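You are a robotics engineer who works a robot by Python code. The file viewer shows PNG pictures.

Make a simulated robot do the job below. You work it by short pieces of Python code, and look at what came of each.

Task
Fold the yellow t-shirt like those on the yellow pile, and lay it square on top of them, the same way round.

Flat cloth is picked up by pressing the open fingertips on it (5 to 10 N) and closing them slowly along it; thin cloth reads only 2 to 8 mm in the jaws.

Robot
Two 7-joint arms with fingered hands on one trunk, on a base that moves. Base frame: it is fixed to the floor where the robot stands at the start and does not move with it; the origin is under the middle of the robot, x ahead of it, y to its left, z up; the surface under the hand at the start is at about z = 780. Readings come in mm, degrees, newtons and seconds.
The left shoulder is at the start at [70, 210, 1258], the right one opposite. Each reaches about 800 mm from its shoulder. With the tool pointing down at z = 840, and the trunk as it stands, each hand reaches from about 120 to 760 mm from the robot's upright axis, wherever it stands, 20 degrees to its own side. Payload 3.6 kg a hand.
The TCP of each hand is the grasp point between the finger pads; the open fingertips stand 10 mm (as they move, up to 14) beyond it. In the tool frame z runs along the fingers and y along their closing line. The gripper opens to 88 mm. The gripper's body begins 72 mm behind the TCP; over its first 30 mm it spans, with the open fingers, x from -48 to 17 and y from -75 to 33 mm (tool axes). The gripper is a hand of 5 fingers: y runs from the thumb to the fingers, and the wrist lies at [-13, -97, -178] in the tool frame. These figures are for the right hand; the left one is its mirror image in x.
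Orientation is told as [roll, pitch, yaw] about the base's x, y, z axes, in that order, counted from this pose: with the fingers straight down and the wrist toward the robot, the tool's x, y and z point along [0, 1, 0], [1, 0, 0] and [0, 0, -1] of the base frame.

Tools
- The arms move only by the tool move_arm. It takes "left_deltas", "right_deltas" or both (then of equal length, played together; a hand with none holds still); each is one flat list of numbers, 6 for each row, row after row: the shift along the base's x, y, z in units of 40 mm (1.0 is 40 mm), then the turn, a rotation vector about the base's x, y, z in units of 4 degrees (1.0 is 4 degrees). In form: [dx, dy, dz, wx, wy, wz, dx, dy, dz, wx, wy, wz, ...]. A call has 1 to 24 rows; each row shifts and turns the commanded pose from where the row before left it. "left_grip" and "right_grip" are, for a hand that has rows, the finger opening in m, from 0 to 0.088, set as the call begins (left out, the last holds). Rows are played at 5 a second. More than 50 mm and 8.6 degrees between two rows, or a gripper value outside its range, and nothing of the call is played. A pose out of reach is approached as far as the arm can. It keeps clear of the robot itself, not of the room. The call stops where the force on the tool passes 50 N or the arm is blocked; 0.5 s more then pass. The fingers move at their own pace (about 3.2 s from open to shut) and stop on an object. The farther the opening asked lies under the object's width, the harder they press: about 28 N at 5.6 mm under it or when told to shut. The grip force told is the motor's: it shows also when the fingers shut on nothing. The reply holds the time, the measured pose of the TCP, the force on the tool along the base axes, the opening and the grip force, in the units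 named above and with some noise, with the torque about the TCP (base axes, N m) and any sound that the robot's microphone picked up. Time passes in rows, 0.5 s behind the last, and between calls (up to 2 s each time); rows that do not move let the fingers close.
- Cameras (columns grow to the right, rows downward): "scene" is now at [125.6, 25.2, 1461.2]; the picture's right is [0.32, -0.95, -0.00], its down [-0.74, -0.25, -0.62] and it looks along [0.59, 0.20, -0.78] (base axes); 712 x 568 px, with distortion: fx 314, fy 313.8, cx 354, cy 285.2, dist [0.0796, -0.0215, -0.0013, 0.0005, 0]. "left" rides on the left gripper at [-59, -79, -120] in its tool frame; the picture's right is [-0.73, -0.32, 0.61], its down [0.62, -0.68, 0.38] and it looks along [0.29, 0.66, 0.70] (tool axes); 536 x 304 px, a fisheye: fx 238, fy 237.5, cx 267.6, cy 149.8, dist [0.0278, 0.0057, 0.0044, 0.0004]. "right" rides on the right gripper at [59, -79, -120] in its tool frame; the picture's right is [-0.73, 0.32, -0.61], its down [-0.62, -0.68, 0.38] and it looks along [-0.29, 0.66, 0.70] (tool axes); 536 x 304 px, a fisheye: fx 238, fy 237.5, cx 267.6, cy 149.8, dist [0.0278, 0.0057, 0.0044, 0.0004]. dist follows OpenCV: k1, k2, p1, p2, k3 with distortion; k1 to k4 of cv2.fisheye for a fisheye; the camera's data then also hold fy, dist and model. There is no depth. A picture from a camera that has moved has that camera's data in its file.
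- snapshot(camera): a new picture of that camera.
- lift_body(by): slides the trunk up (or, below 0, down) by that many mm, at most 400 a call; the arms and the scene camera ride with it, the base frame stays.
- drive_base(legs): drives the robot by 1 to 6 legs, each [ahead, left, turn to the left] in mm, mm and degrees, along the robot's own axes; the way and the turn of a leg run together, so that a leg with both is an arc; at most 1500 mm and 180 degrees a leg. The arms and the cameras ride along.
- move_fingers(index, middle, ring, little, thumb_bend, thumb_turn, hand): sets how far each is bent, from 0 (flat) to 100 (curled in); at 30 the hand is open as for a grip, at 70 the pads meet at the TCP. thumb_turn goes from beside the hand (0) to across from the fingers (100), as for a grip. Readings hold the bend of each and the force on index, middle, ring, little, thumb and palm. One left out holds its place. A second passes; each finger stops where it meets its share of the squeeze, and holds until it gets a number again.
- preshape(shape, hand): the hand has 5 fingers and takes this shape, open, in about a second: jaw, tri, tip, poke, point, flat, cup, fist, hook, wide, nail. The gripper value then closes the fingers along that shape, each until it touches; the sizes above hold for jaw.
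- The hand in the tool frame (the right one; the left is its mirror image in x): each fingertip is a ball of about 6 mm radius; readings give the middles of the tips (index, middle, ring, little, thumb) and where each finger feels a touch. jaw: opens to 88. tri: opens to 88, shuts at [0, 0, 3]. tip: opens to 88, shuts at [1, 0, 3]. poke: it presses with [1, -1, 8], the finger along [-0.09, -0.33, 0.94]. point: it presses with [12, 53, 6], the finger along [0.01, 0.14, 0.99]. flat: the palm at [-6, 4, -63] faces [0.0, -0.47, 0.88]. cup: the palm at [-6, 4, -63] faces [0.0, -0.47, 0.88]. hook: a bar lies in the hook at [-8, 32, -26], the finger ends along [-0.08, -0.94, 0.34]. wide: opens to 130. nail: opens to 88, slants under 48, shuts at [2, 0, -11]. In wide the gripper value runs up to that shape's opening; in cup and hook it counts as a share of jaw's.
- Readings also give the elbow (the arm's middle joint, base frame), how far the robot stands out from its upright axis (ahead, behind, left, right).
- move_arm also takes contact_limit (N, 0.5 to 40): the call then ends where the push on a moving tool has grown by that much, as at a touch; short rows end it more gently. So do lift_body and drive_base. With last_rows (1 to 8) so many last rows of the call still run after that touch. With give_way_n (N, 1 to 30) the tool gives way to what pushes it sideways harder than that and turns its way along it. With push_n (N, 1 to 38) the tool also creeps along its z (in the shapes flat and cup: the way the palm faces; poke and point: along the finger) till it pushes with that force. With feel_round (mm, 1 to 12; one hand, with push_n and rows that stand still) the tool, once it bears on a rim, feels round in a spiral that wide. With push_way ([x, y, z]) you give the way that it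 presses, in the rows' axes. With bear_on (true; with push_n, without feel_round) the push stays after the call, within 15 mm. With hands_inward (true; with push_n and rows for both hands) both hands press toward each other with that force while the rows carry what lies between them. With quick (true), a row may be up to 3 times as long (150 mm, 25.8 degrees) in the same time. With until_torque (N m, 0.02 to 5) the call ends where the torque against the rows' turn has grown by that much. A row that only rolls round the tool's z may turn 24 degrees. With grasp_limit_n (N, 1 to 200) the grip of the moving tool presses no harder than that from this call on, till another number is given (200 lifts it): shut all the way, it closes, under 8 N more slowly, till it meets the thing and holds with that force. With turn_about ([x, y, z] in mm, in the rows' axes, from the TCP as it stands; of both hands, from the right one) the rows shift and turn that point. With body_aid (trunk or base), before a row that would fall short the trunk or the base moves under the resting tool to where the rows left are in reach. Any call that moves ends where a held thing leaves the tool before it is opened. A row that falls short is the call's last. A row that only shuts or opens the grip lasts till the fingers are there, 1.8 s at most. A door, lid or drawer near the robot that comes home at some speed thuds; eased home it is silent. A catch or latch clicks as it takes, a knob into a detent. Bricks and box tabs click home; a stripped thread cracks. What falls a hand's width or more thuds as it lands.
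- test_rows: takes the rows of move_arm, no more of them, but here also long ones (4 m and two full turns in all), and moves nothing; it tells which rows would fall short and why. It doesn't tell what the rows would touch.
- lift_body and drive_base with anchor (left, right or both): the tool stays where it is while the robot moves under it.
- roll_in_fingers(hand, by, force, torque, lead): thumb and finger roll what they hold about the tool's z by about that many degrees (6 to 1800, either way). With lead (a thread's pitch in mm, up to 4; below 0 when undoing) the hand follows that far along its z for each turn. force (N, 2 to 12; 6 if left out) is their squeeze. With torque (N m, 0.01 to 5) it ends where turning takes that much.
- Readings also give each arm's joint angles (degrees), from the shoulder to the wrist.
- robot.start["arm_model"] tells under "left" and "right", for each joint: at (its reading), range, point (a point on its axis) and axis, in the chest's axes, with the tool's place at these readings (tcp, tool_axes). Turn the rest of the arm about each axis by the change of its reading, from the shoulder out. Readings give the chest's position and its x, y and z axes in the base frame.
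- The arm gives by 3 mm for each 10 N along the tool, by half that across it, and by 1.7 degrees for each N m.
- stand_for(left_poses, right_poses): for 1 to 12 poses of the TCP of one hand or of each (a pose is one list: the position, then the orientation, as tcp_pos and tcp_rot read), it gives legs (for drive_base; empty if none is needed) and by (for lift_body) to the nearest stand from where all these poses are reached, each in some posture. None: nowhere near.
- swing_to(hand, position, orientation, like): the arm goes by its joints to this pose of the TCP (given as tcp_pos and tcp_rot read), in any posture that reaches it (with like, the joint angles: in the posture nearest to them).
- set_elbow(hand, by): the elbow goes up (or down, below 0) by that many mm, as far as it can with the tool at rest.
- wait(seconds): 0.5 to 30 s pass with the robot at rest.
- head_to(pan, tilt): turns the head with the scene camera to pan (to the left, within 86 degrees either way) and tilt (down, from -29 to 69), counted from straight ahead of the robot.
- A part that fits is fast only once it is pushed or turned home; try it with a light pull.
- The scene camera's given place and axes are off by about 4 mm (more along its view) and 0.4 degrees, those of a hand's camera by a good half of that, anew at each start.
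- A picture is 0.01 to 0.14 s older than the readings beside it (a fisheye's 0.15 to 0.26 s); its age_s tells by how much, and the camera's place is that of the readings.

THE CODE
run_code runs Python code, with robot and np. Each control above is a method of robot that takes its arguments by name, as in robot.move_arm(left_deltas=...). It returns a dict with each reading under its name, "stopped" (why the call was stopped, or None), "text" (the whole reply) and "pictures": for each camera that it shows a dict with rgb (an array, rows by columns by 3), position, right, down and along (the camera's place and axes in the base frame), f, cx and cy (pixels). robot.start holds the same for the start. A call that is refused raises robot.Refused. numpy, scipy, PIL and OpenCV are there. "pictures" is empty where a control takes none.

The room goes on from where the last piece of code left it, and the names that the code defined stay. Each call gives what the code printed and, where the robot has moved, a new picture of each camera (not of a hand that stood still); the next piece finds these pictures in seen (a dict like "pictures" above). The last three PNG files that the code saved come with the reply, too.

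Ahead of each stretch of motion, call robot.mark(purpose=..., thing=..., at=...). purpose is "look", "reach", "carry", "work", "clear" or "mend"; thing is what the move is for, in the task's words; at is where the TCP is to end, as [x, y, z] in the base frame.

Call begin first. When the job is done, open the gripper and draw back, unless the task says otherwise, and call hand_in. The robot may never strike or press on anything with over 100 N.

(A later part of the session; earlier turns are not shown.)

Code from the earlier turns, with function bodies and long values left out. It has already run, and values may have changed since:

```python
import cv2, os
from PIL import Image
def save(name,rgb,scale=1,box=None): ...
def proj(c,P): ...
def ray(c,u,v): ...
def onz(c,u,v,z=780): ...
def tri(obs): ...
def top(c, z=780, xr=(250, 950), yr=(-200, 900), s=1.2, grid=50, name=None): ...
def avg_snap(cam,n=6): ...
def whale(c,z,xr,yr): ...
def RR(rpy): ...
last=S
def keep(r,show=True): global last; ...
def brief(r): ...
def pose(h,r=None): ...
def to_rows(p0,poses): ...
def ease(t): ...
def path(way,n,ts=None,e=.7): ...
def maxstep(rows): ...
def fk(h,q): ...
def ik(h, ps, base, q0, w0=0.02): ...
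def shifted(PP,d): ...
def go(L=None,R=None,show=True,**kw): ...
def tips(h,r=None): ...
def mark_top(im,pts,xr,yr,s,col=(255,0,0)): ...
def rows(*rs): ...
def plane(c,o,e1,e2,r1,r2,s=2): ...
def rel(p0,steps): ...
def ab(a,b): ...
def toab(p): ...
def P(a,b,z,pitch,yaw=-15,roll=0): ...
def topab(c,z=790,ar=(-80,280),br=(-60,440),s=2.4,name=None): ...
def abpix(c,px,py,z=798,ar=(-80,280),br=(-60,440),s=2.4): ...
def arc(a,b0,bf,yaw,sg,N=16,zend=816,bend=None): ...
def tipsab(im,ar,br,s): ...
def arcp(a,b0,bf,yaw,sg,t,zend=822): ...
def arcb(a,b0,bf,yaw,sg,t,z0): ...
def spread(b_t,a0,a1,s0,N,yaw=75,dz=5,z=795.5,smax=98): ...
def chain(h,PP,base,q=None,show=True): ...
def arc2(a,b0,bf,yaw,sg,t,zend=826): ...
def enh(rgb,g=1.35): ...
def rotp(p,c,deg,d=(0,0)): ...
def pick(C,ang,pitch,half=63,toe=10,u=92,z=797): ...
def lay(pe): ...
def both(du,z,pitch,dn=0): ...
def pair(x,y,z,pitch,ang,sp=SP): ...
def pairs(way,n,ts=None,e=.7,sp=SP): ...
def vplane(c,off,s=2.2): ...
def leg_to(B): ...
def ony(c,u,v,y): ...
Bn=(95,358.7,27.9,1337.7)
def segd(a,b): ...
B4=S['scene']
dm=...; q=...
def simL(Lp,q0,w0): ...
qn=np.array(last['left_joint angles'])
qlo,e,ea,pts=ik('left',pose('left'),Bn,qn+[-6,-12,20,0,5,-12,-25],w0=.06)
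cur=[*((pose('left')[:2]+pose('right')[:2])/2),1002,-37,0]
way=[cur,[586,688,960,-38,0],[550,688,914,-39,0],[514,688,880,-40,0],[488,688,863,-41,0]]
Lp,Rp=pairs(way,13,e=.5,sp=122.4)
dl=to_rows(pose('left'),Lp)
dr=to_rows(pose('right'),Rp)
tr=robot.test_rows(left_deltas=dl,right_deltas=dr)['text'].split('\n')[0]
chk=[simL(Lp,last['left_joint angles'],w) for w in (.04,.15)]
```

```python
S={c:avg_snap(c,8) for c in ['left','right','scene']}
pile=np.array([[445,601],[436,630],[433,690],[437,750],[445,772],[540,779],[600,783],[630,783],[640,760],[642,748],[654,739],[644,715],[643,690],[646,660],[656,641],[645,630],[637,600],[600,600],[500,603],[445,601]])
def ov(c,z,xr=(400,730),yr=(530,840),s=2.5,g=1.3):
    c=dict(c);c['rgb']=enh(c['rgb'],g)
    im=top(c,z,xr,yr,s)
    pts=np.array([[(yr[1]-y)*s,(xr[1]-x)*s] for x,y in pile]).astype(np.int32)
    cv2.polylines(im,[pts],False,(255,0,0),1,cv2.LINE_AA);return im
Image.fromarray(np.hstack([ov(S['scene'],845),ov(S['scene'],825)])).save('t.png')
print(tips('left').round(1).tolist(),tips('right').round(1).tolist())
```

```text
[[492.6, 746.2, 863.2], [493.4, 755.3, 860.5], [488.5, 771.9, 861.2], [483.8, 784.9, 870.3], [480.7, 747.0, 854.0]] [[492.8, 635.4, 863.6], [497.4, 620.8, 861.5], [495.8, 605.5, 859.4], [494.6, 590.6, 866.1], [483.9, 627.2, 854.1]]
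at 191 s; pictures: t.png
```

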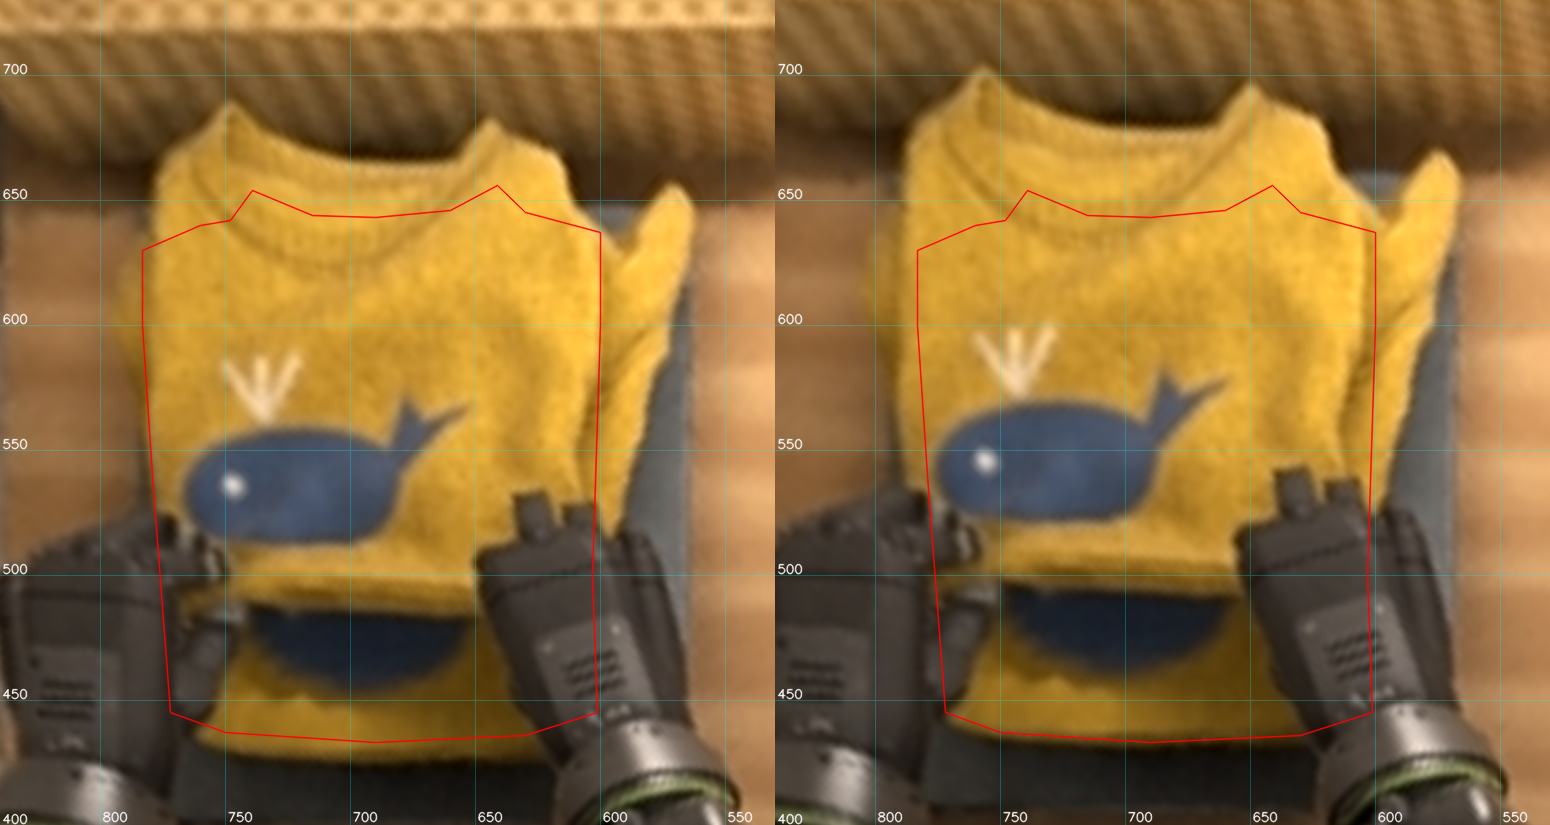

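```python
cur=[*((pose('left')[:2]+pose('right')[:2])/2),863,-41,0]
Lp,Rp=pairs([cur,[468,688,851,-41.5,0],[449,688,843,-42,0]],7,e=.7,sp=122.4)
dl=to_rows(pose('left'),Lp);dr=to_rows(pose('right'),Rp)
tr=robot.test_rows(left_deltas=dl,right_deltas=dr)['text'].split('\n')[0];print(tr)
if tr.startswith('every'):
    r=go(Lp,Rp)
    S={c:avg_snap(c,6) for c in ['left','right','scene']}
    Image.fromarray(np.hstack([ov(S['scene'],845),ov(S['scene'],825)])).save('t.png')
    save('r.png',enh(S['right']['rgb'],1.4),2);save('l.png',enh(S['left']['rgb'],1.4),2)
```

```text
every row is in reach
t 193.0 stopped: None base [95.1, 358.6, 27.9] chest [96.9, 356.5, 1337.9]
  left [449.7, 748.4, 846.1] [-2.1, -42.4, -2.0] F [5.1, -0.9, 9.1] open 0.0 gf 15.7 ff [0.1, 0.0, 0.0, 0.0, 3.2, 0.1] elb [36.0, 630.0, 1036.0] q [-4.5, 11.3, 0.4, 74.7, 111.4, -35.1, -107.3]
  right [449.2, 626.1, 845.6] [7.8, -42.2, 15.3] F [3.5, 2.0, 5.7] open 0.0 gf 15.5 ff [0.0, 0.0, 0.0, 0.0, 0.1, 0.1] elb [310.0, 283.0, 1045.1] q [15.0, -3.2, -77.4, 60.8, -69.7, -74.7, 116.0]
at 193 s; pictures: scene, right, left, t.png, r.png, l.png
```

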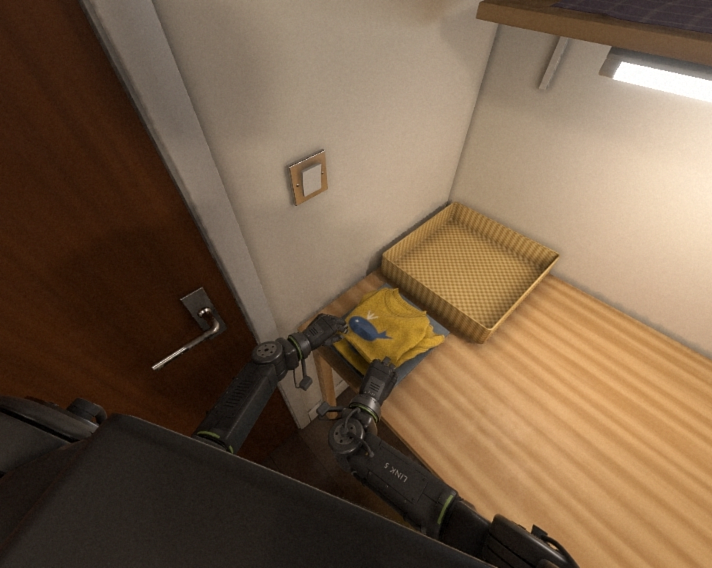

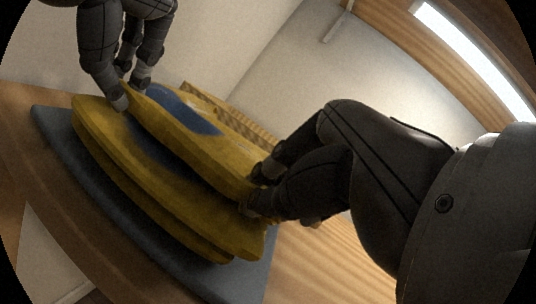

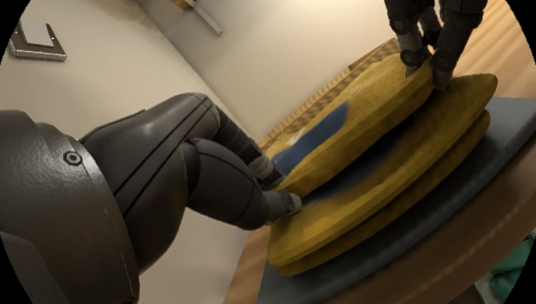

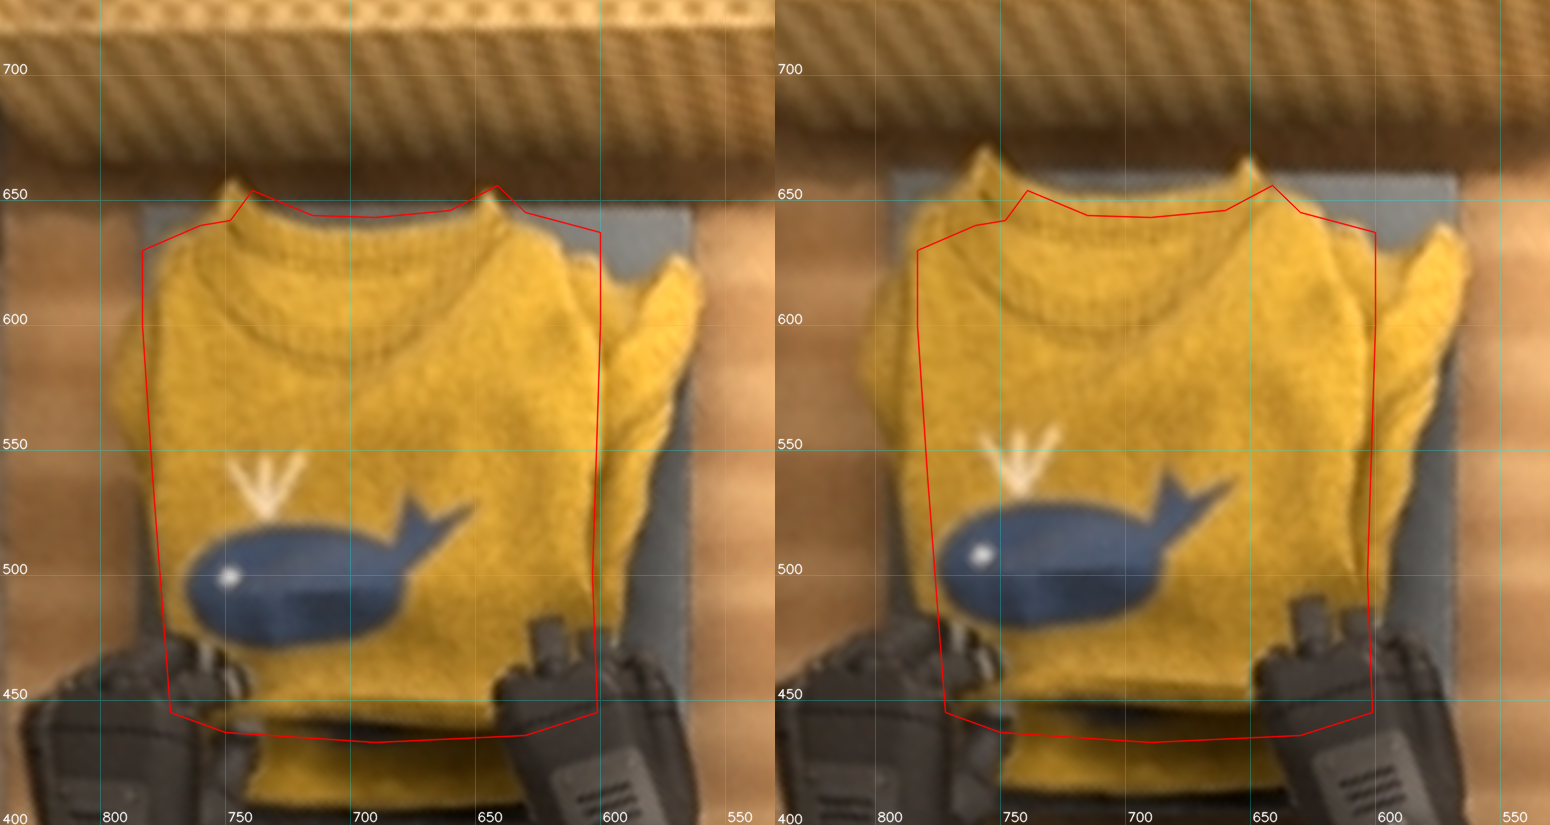

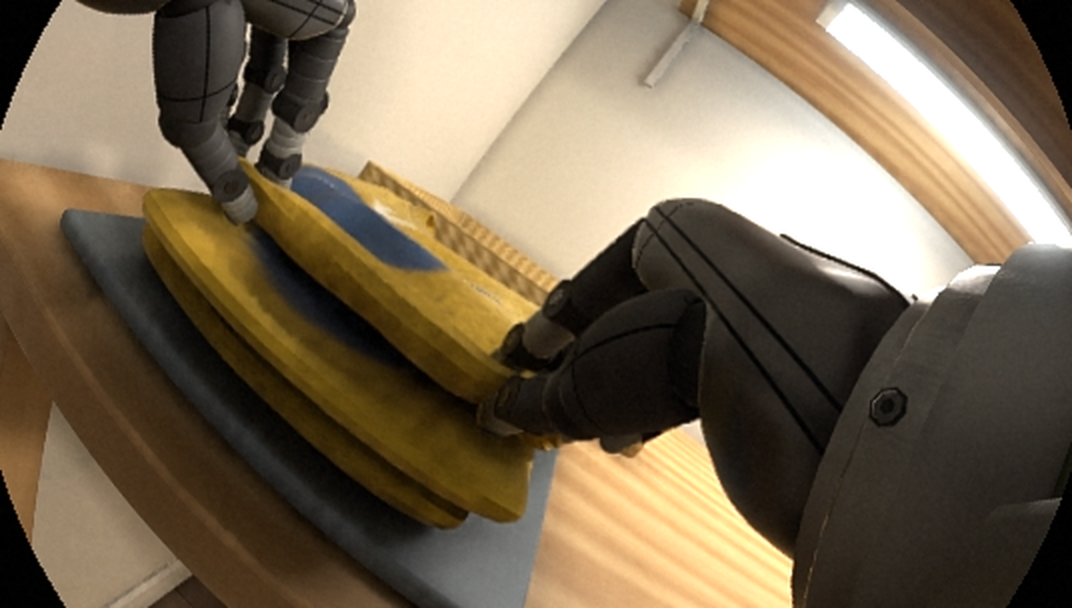

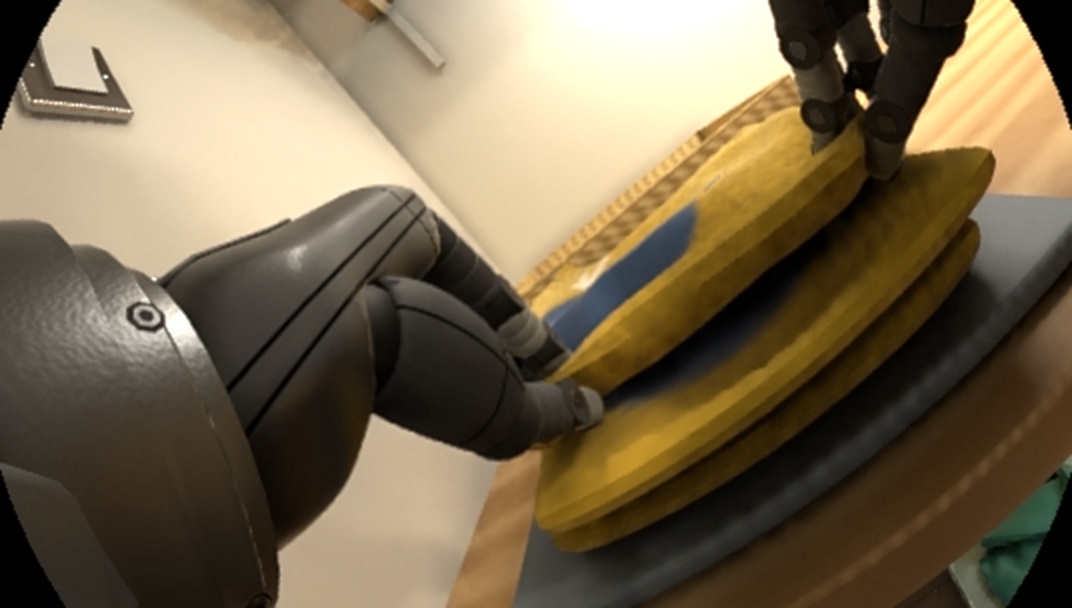

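```python
S={c:avg_snap(c,10) for c in ['left','right','scene']}
xr=(370,520);yr=(560,830)
def tp(c,z,g=1.8):
    c=dict(c);c['rgb']=enh(c['rgb'],g);return top(c,z,xr,yr,2.6,grid=25)
Image.fromarray(np.vstack([np.hstack([tp(B4,783),tp(S['scene'],783)]),np.hstack([tp(B4,822),tp(S['scene'],822)])])).save('a.png')
Image.fromarray(np.vstack([np.hstack([tp(S['left'],z),tp(S['right'],z)]) for z in (785,800,822)])).save('b.png')
print(S['left']['position'],S['right']['position'])
```

```text
[307.  698.6 883.2] [299.4 628.5 886.3]
at 193 s; pictures: a.png, b.png
```

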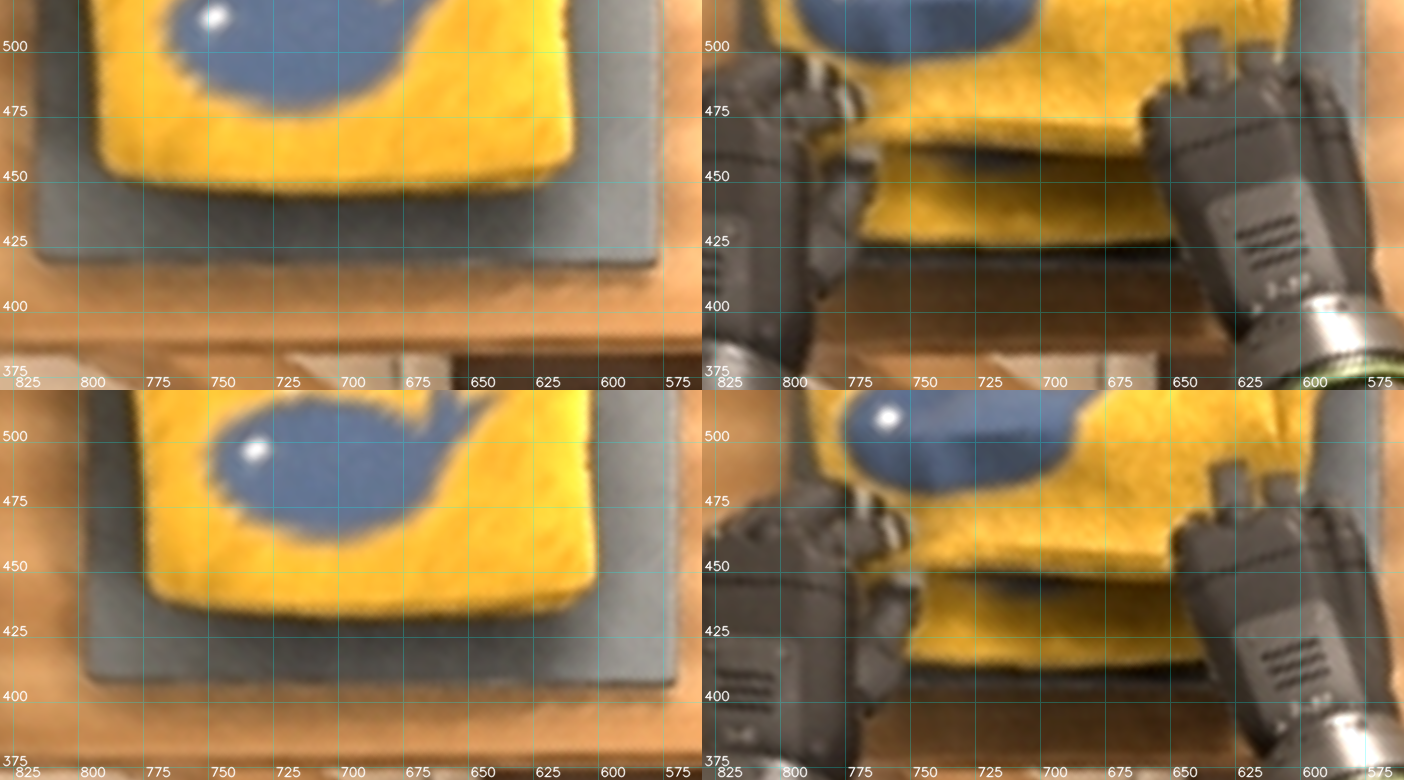

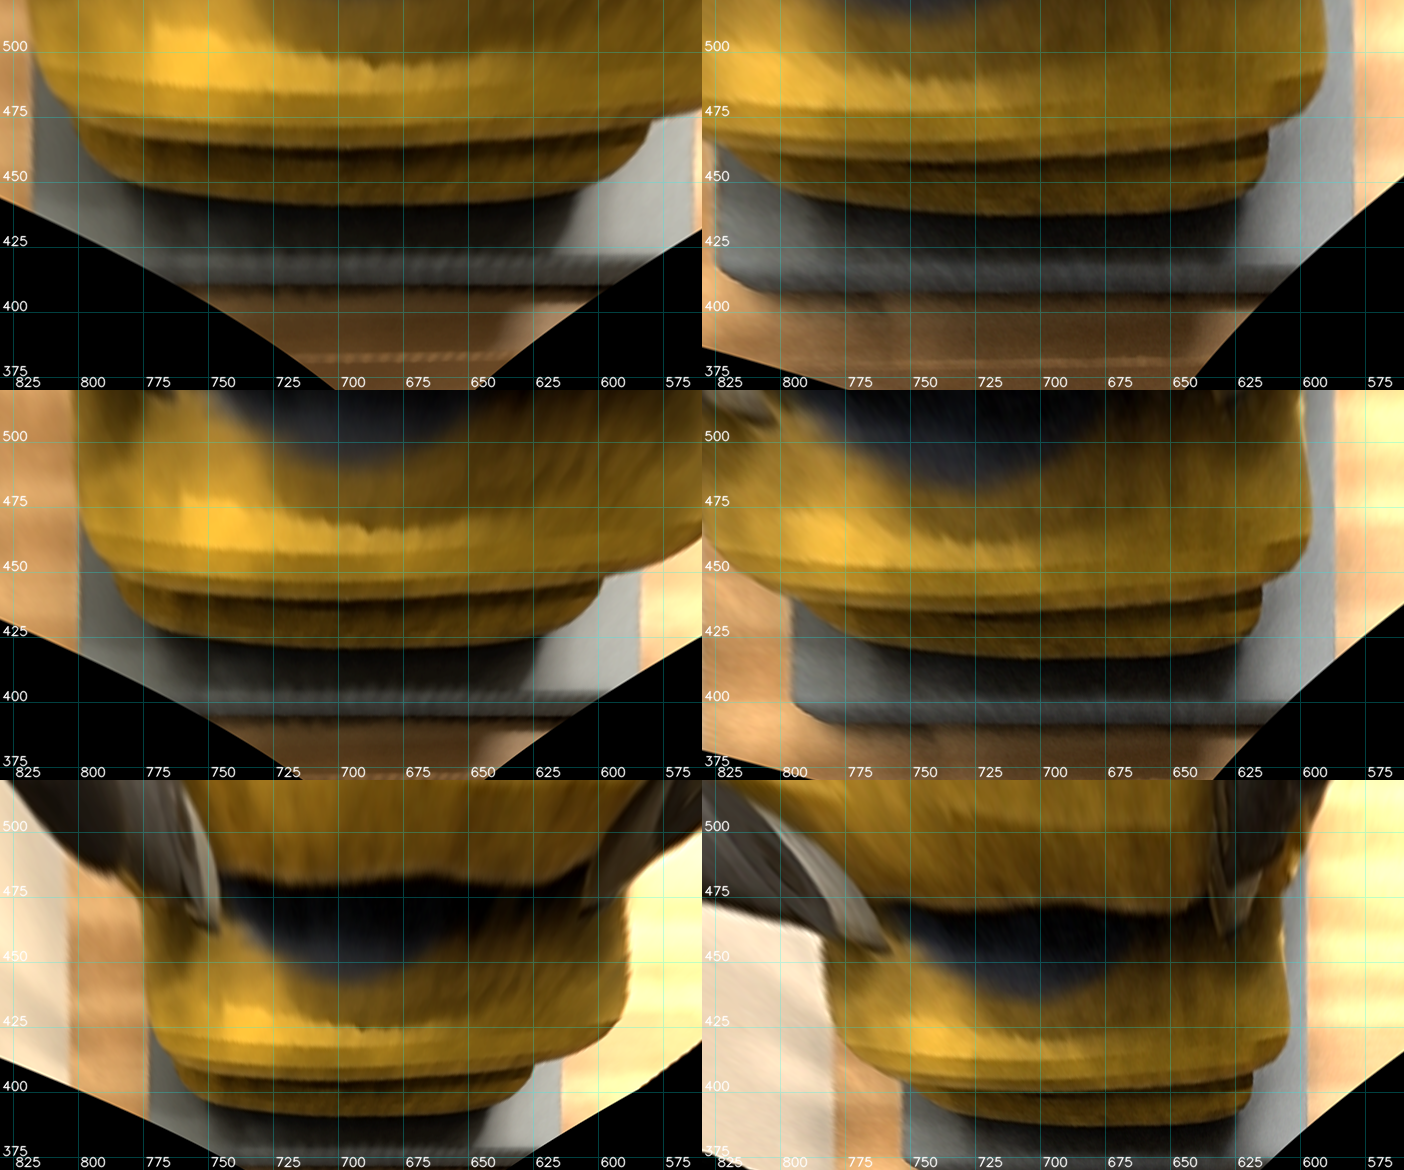

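```python
robot.mark(purpose='mend',thing='yellow pile',at=[470,626,845])
st=np.diff(np.r_[0,path([[0],[21.]],6)[:,0]])
d=rows(*[[s/40,0,0,0,0,0] for s in st])
r=keep(robot.move_arm(left_deltas=d,right_deltas=d))
S={c:avg_snap(c,6) for c in ['left','right','scene']}
Image.fromarray(np.hstack([ov(S['scene'],845),ov(S['scene'],822)])).save('t.png')
Image.fromarray(np.vstack([np.hstack([tp(S['left'],z),tp(S['right'],z)]) for z in (800,822)])).save('b.png')
```

```text
t 194.6 stopped: None base [95.0, 358.6, 27.9] chest [94.6, 356.6, 1337.8]
  left [466.5, 749.2, 846.1] [-2.1, -42.2, -2.0] F [-2.4, -0.9, 8.6] open 0.0 gf 14.6 ff [0.0, 0.1, 0.0, 0.1, 3.3, 0.0] elb [53.0, 634.0, 1036.0] q [-1.4, 10.4, -0.6, 71.9, 110.2, -34.4, -106.9]
  right [467.0, 626.5, 846.2] [7.8, -42.1, 15.4] F [-1.1, 2.1, 4.9] open 0.0 gf 15.1 ff [0.0, 0.1, 0.0, 0.0, 0.0, 0.1] elb [320.0, 283.0, 1047.0] q [16.4, -2.3, -76.2, 60.5, -68.7, -72.6, 116.2]
at 195 s; pictures: scene, right, left, t.png, b.png
```

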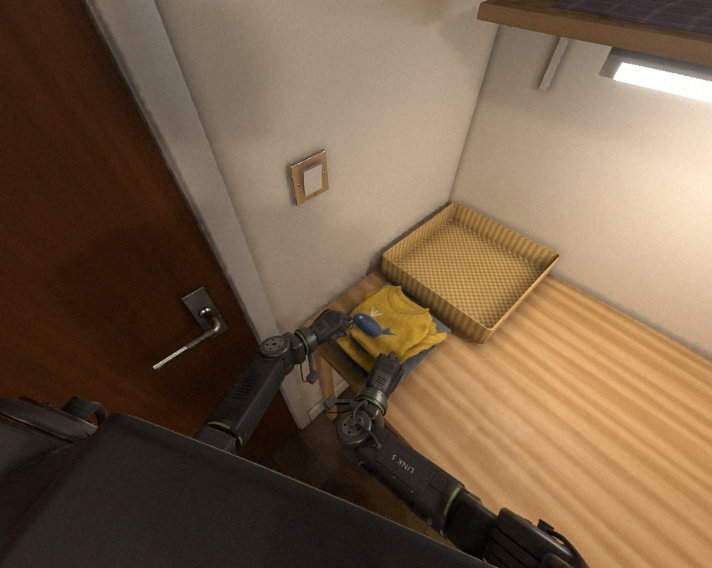

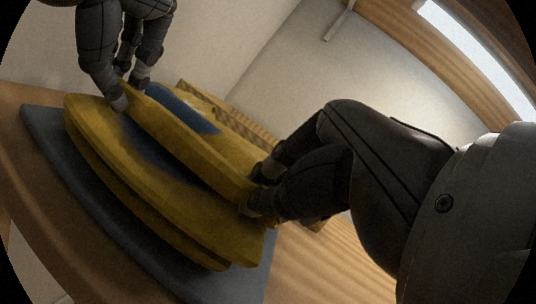

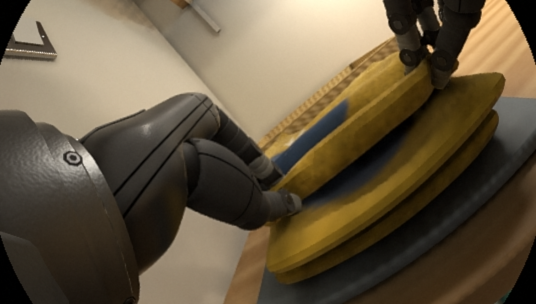

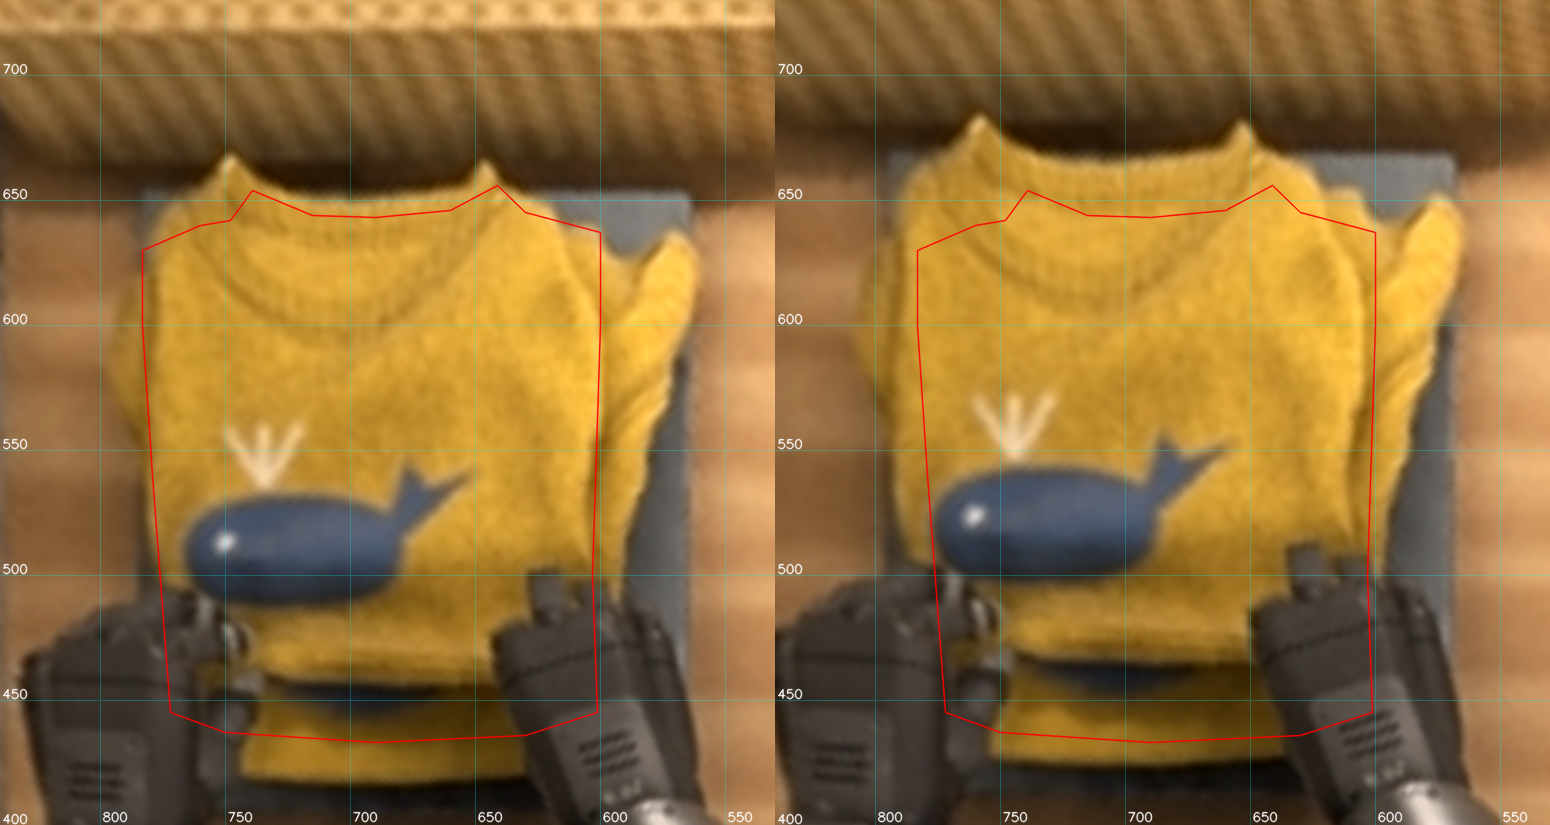

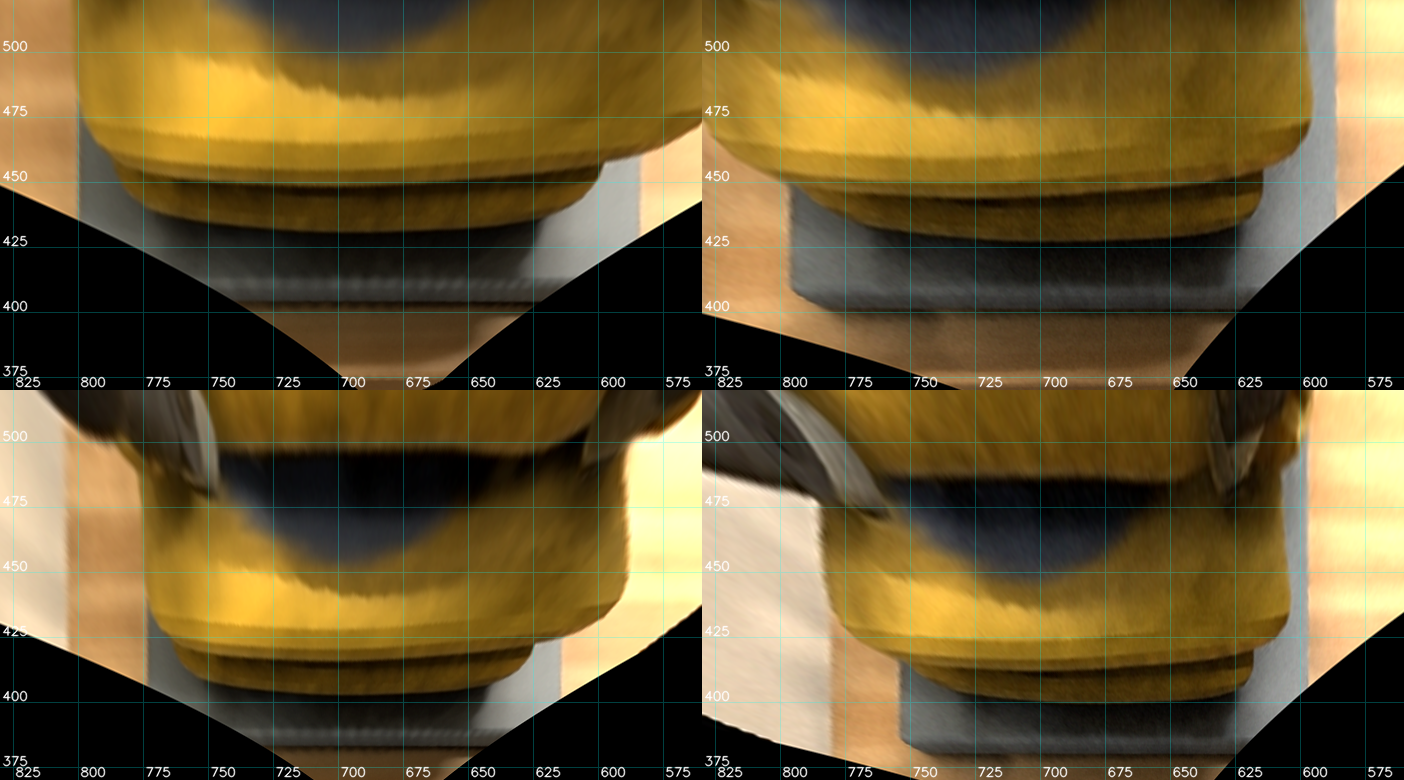

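```python
robot.mark(purpose='carry',thing='yellow t-shirt',at=[441,626,858])
cur=[*((pose('left')[:2]+pose('right')[:2])/2),846,-42,0]
Lp,Rp=pairs([cur,[466,688,858,-40,0],[453,688,862,-38,0],[441,688,859,-37,0]],9,e=.5,sp=122.4)
dl=to_rows(pose('left'),Lp);dr=to_rows(pose('right'),Rp)
tr=robot.test_rows(left_deltas=dl,right_deltas=dr)['text'].split('\n')[0];print(tr)
if tr.startswith('every'):
    r=go(Lp,Rp)
    S={c:avg_snap(c,6) for c in ['left','right','scene']}
    Image.fromarray(np.hstack([ov(S['scene'],850),ov(S['scene'],822)])).save('t.png')
    Image.fromarray(np.vstack([np.hstack([tp(S['left'],z),tp(S['right'],z)]) for z in (800,822)])).save('b.png')
```

```text
every row is in reach
t 197.8 stopped: None base [95.0, 358.6, 27.9] chest [97.3, 358.0, 1337.7]
  left [444.0, 749.2, 856.1] [-2.0, -36.9, -2.3] F [1.7, -1.0, 0.6] open 0.0 gf 14.5 ff [0.0, 0.0, 0.1, 0.0, 0.0, 0.1] elb [12.0, 659.0, 1045.0] q [-6.1, 19.1, -7.8, 82.6, 103.9, -25.7, -91.1]
  right [443.3, 626.7, 856.5] [7.5, -36.7, 15.6] F [2.6, 2.0, -0.6] open 0.0 gf 14.8 ff [0.0, 0.0, 0.0, 0.1, 0.0, 0.0] elb [303.0, 269.0, 1040.0] q [11.7, -1.6, -71.7, 69.9, -66.8, -71.7, 106.8]
at 198 s; pictures: scene, right, left, t.png, b.png
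```

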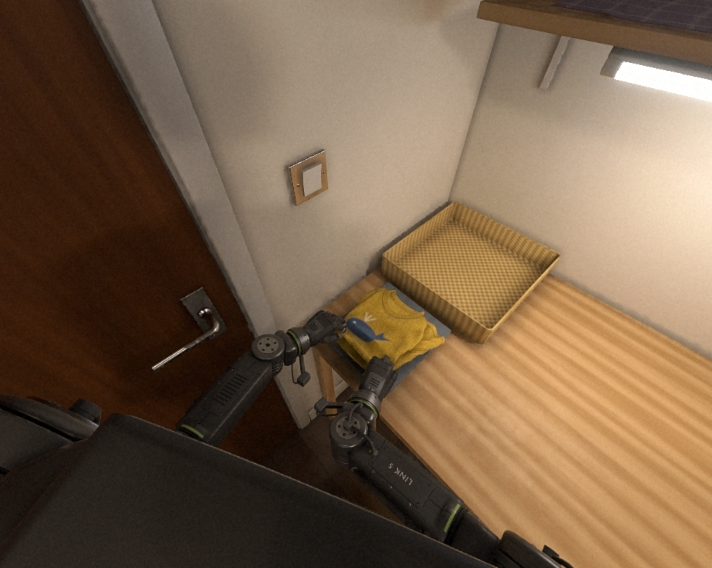

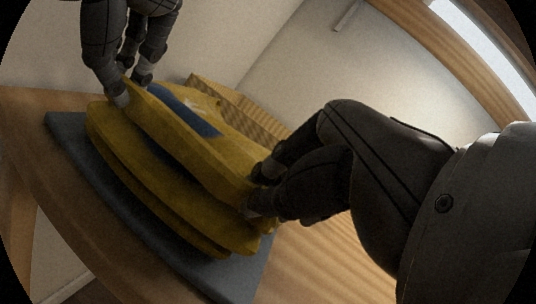

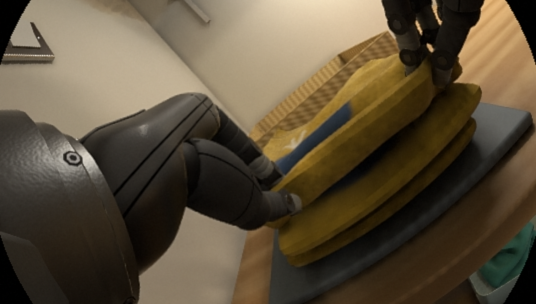

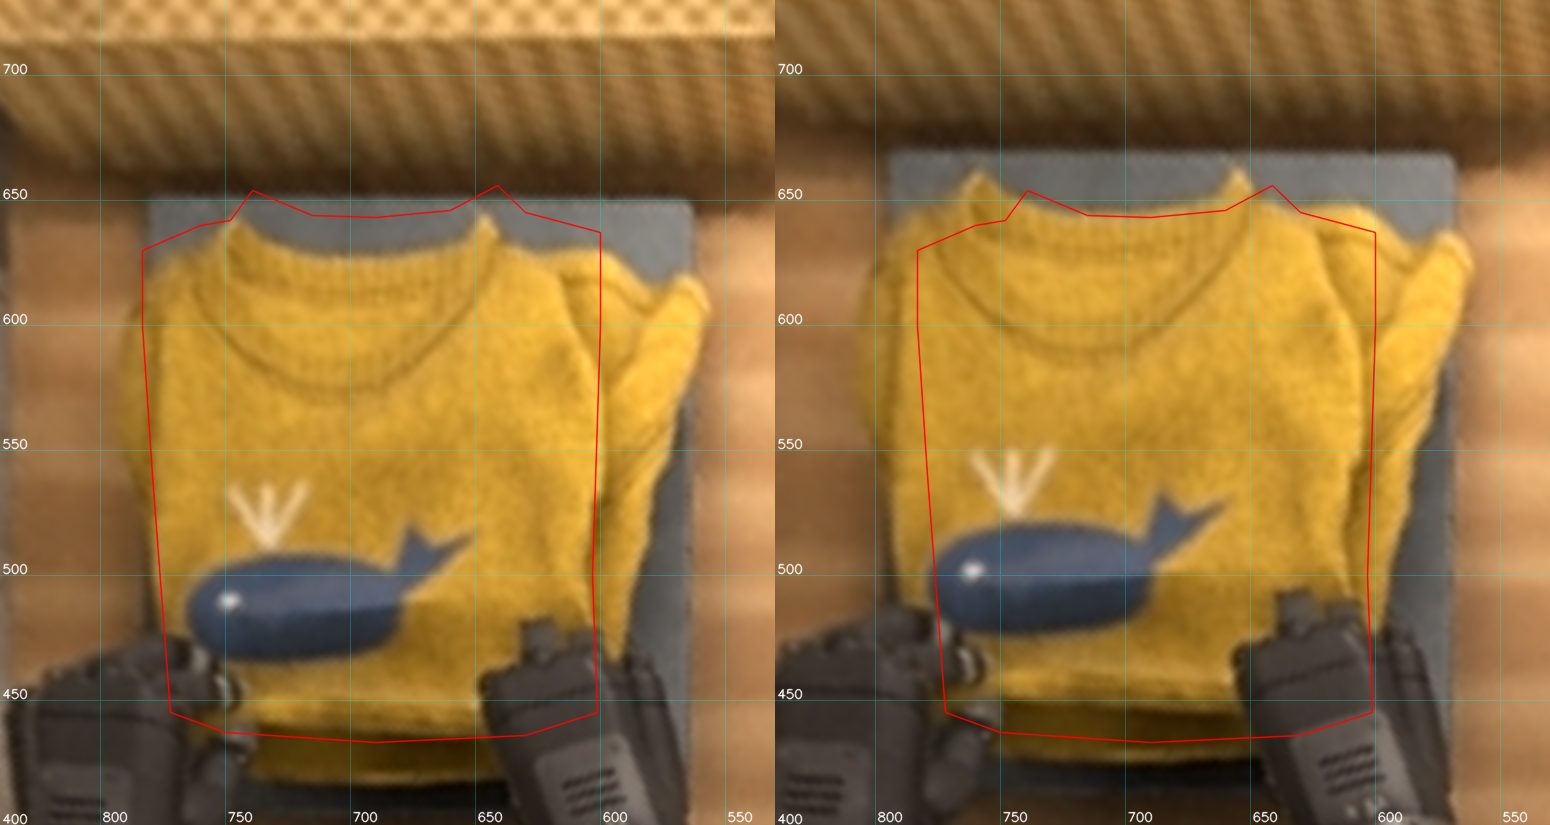

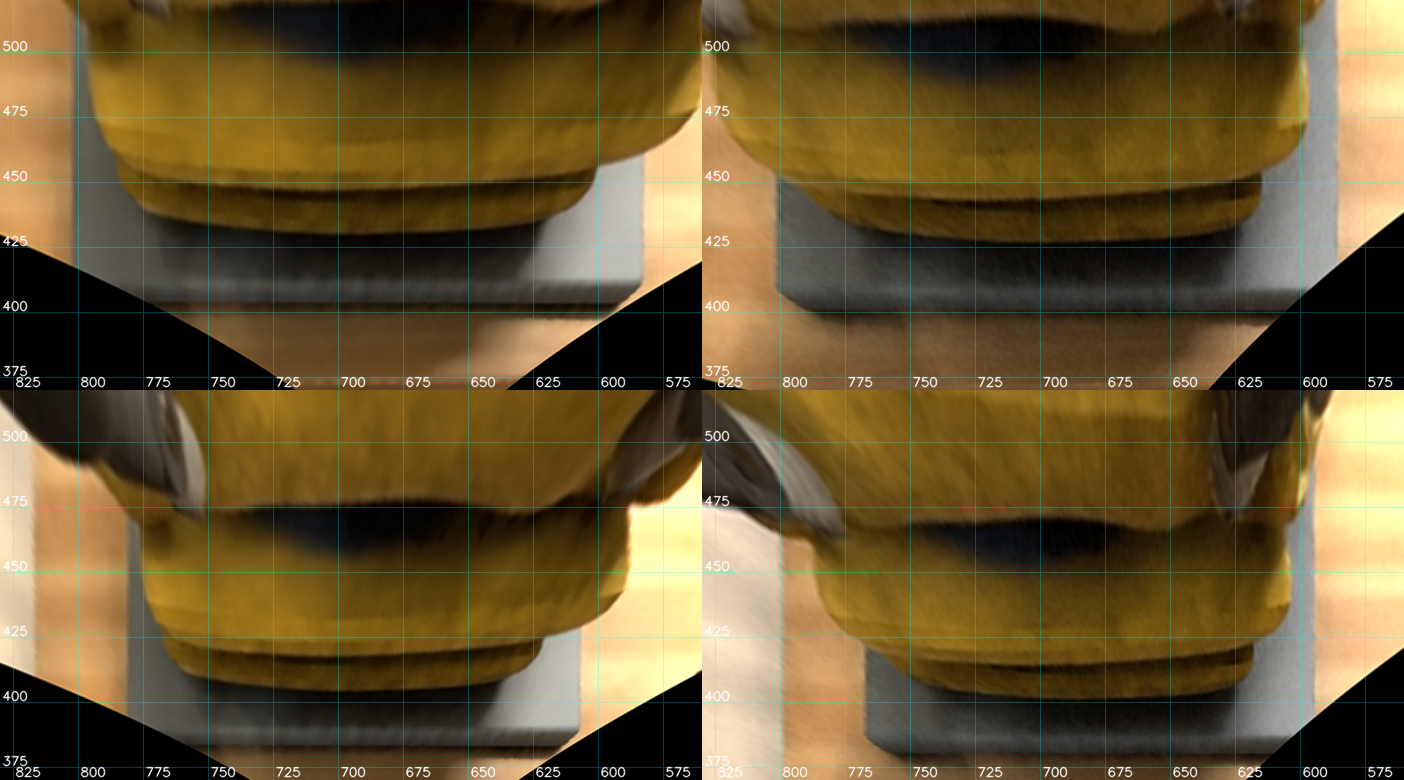

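```python
l0=pose('left');r0=pose('right')
def off(p,dx,dy,dz,dp=0,dyaw=0): return p+np.array([dx,dy,dz,0,dp,dyaw])
Lp=[off(l0,-1,0,.5),off(l0,-2,0,1),off(l0,-3,0,2),off(l0,-6,0,3)]+list(path([off(l0,-6,0,3),off(l0,-24,0,14),off(l0,-34,-8,50,4),off(l0,-30,-30,110,10)],8,e=.6))
Rp=[off(r0,-1,0,.5),off(r0,-2,0,1),off(r0,-3,0,2),off(r0,-6,0,3)]+list(path([off(r0,-6,0,3),off(r0,-24,-2,14),off(r0,-28,-25,48,6,4),off(r0,15,-85,80,16,14)],8,e=.6))
dl=to_rows(l0,Lp);dr=to_rows(r0,Rp);print(maxstep(dl),maxstep(dr))
tr=robot.test_rows(left_deltas=dl,right_deltas=dr)['text'].split('\n')[0];print(tr)
chk=[simL(Lp,last['left_joint angles'],w) for w in (.04,.15)];print(chk)
chain('left',Lp[3::2],Bn);chain('right',Rp[3::2],Bn)
```

```text
(np.float64(24.3), np.float64(2.6)) (np.float64(31.5), np.float64(5.3))
every row is in reach
[(74, 673, -22, [-15.0, 19.0, -1.0, 117.0, 49.0, -43.0, -31.0]), (74, 680, -21, [-15.0, 20.0, -1.0, 117.0, 49.0, -43.0, -31.0])]
left [438. 749. 859.  -2. -37.  -2.] [ -8.  19.  -7.  84. 103. -26. -90.] 0.0 0.0 elb [   7.  658. 1046.] wr [255. 775. 943.]
left [427. 749. 863.  -2. -37.  -2.] [-10.  20.  -6.  86. 103. -27. -89.] 0.0 0.0 elb [  -4.  656. 1048.] wr [244. 775. 947.]
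left [413. 747. 885.  -2. -36.  -2.] [-13.  25.  -7.  94.  96. -23. -77.] 0.0 0.0 elb [ -28.  671. 1059.] wr [232. 773. 973.]
left [410. 734. 929.  -2. -31.  -2.] [-16.  19.  -0. 108.  63. -35. -48.] 0.0 0.0 elb [ -30.  643. 1051.] wr [ 238.  759. 1032.]
left [414. 719. 966.  -2. -27.  -2.] [-15.  17.   1. 117.  49. -45. -34.] 0.0 0.0 elb [ -20.  633. 1046.] wr [ 248.  745. 1080.]
right [437. 627. 860.   8. -37.  16.] [  7.  -4. -65.  71. -73. -68. 104.] 0.0 0.0 elb [ 279.  267. 1037.] wr [272. 543. 942.]
right [425. 626. 864.   8. -37.  16.] [  2.  -5. -62.  72. -78. -66. 103.] 0.0 0.0 elb [ 257.  264. 1036.] wr [259. 543. 946.]
right [416. 617. 885.   8. -35.  17.] [ -2.  -4. -58.  82. -77. -63.  94.] 0.0 0.0 elb [ 240.  244. 1033.] wr [256. 531. 974.]
right [426. 581. 919.   8. -27.  23.] [ -6.   5. -54. 103. -57. -60.  73.] 0.0 0.0 elb [ 248.  194. 1030.] wr [ 287.  484. 1031.]
right [458. 542. 936.   8. -21.  30.] [ -3.  16. -49. 116. -34. -60.  59.] 0.0 0.0 elb [ 289.  149. 1036.] wr [ 344.  435. 1066.]
at 198 s; pictures: scene
```

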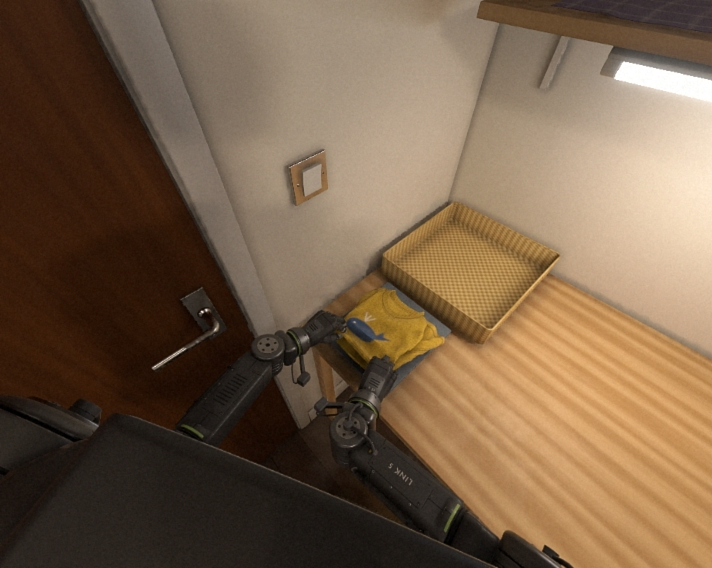

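```python
Lp=[off(l0,-1,0,.5),off(l0,-2,0,1),off(l0,-3,0,2),off(l0,-6,0,3)]+list(path([off(l0,-6,0,3),off(l0,-24,-5,12,0,3),off(l0,-33,-30,42,4,12),off(l0,-25,-70,105,10,20)],9,e=.6))
Rp=[off(r0,-1,0,.5),off(r0,-2,0,1),off(r0,-3,0,2),off(r0,-6,0,3)]+list(path([off(r0,-6,0,3),off(r0,-24,-7,12,0,3),off(r0,-26,-50,40,6,12),off(r0,45,-125,70,18,26)],9,e=.6))
dl=to_rows(l0,Lp);dr=to_rows(r0,Rp);print(maxstep(dl),maxstep(dr))
tr=robot.test_rows(left_deltas=dl,right_deltas=dr)['text'].split('\n')[0];print(tr)
chk=[simL(Lp,last['left_joint angles'],w) for w in (.04,.15)];print(chk)
chain('left',Lp[4::2],Bn);chain('right',Rp[4::2],Bn)
if tr.startswith('every') and min(k[0] for k in chk)>100:
    robot.mark(purpose='clear',thing='yellow t-shirt',at=[float(v) for v in Rp[-1][:3]])
    r=go(Lp,Rp,left_grip=0.024,right_grip=0.024)
    S={c:avg_snap(c,6) for c in ['left','right','scene']}
    pile=pile-[10,0]
    Image.fromarray(np.hstack([ov(S['scene'],850),ov(S['scene'],822)])).save('t.png')
    save('r.png',enh(S['right']['rgb'],1.3),2);save('l.png',enh(S['left']['rgb'],1.3),2)
```

```text
(np.float64(25.6), np.float64(4.9)) (np.float64(37.1), np.float64(6.4))
every row is in reach
[(105, 659, -18, [-22.0, -13.0, 2.0, 124.0, 18.0, -42.0, -30.0]), (105, 660, -17, [-22.0, -20.0, 6.0, 124.0, 21.0, -44.0, -40.0])]
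left [434. 749. 860.  -2. -37.  -2.] [ -8.  19.  -6.  85. 103. -26. -90.] 0.0 0.0 elb [   3.  657. 1047.] wr [251. 775. 943.]
left [422. 745. 866.  -2. -37.   0.] [-12.  20.  -6.  89. 101. -23. -87.] 0.0 0.0 elb [ -13.  651. 1049.] wr [238. 764. 950.]
left [412. 728. 887.  -2. -34.   7.] [-18.   9.   2. 101.  68. -25. -63.] 0.0 0.0 elb [ -20.  587. 1041.] wr [231. 724. 979.]
left [413. 700. 926.  -2. -30.  14.] [-21.  -7.   6. 115.  36. -35. -42.] 0.0 0.0 elb [   2.  508. 1043.] wr [ 241.  677. 1031.]
left [419. 679. 961.  -2. -27.  18.] [-22. -10.   0. 124.  15. -41. -25.] 0.0 0.0 elb [  10.  488. 1047.] wr [ 255.  646. 1075.]
right [433. 626. 860.   8. -37.  16.] [  6.  -4. -65.  71. -74. -68. 104.] 0.0 0.0 elb [ 276.  266. 1036.] wr [267. 543. 942.]
right [420. 621. 866.   8. -37.  18.] [  2.  -3. -62.  75. -77. -64. 101.] 0.0 0.0 elb [ 259.  251. 1033.] wr [258. 531. 949.]
right [417. 592. 888.   8. -33.  25.] [ -3.   6. -60.  93. -68. -58.  88.] 0.0 0.0 elb [ 261.  198. 1030.] wr [272. 486. 982.]
right [441. 542. 912.   8. -25.  34.] [ -0.  22. -58. 112. -42. -55.  72.] 0.0 0.0 elb [ 314.  129. 1044.] wr [ 327.  421. 1028.]
right [488. 502. 926.   8. -19.  42.] [  9.  37. -57. 118. -17. -51.  64.] 0.0 0.0 elb [ 384.   86. 1083.] wr [ 402.  377. 1061.]
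t 201.0 stopped: None base [95.0, 358.6, 27.9] chest [97.8, 356.4, 1337.2]
  left [419.9, 679.1, 960.7] [-2.1, -26.9, 17.9] F [0.8, -0.2, -0.9] open 25.9 gf 0.1 ff [0.0, 0.0, 0.0, 0.0, 0.0, 0.0] elb [-5.0, 514.0, 1042.0] q [-21.5, -4.1, -3.3, 123.6, 11.0, -39.8, -15.6]
  right [489.2, 499.9, 926.8] [7.5, -19.1, 41.7] F [0.0, 0.3, 0.4] open 24.4 gf 0.0 ff [0.0, 0.1, 0.0, 0.1, 0.1, 0.1] elb [406.0, 84.0, 1096.0] q [14.5, 39.7, -64.0, 118.6, -18.4, -52.6, 71.5]
at 201 s; pictures: scene, right, left, t.png, r.png, l.png
```

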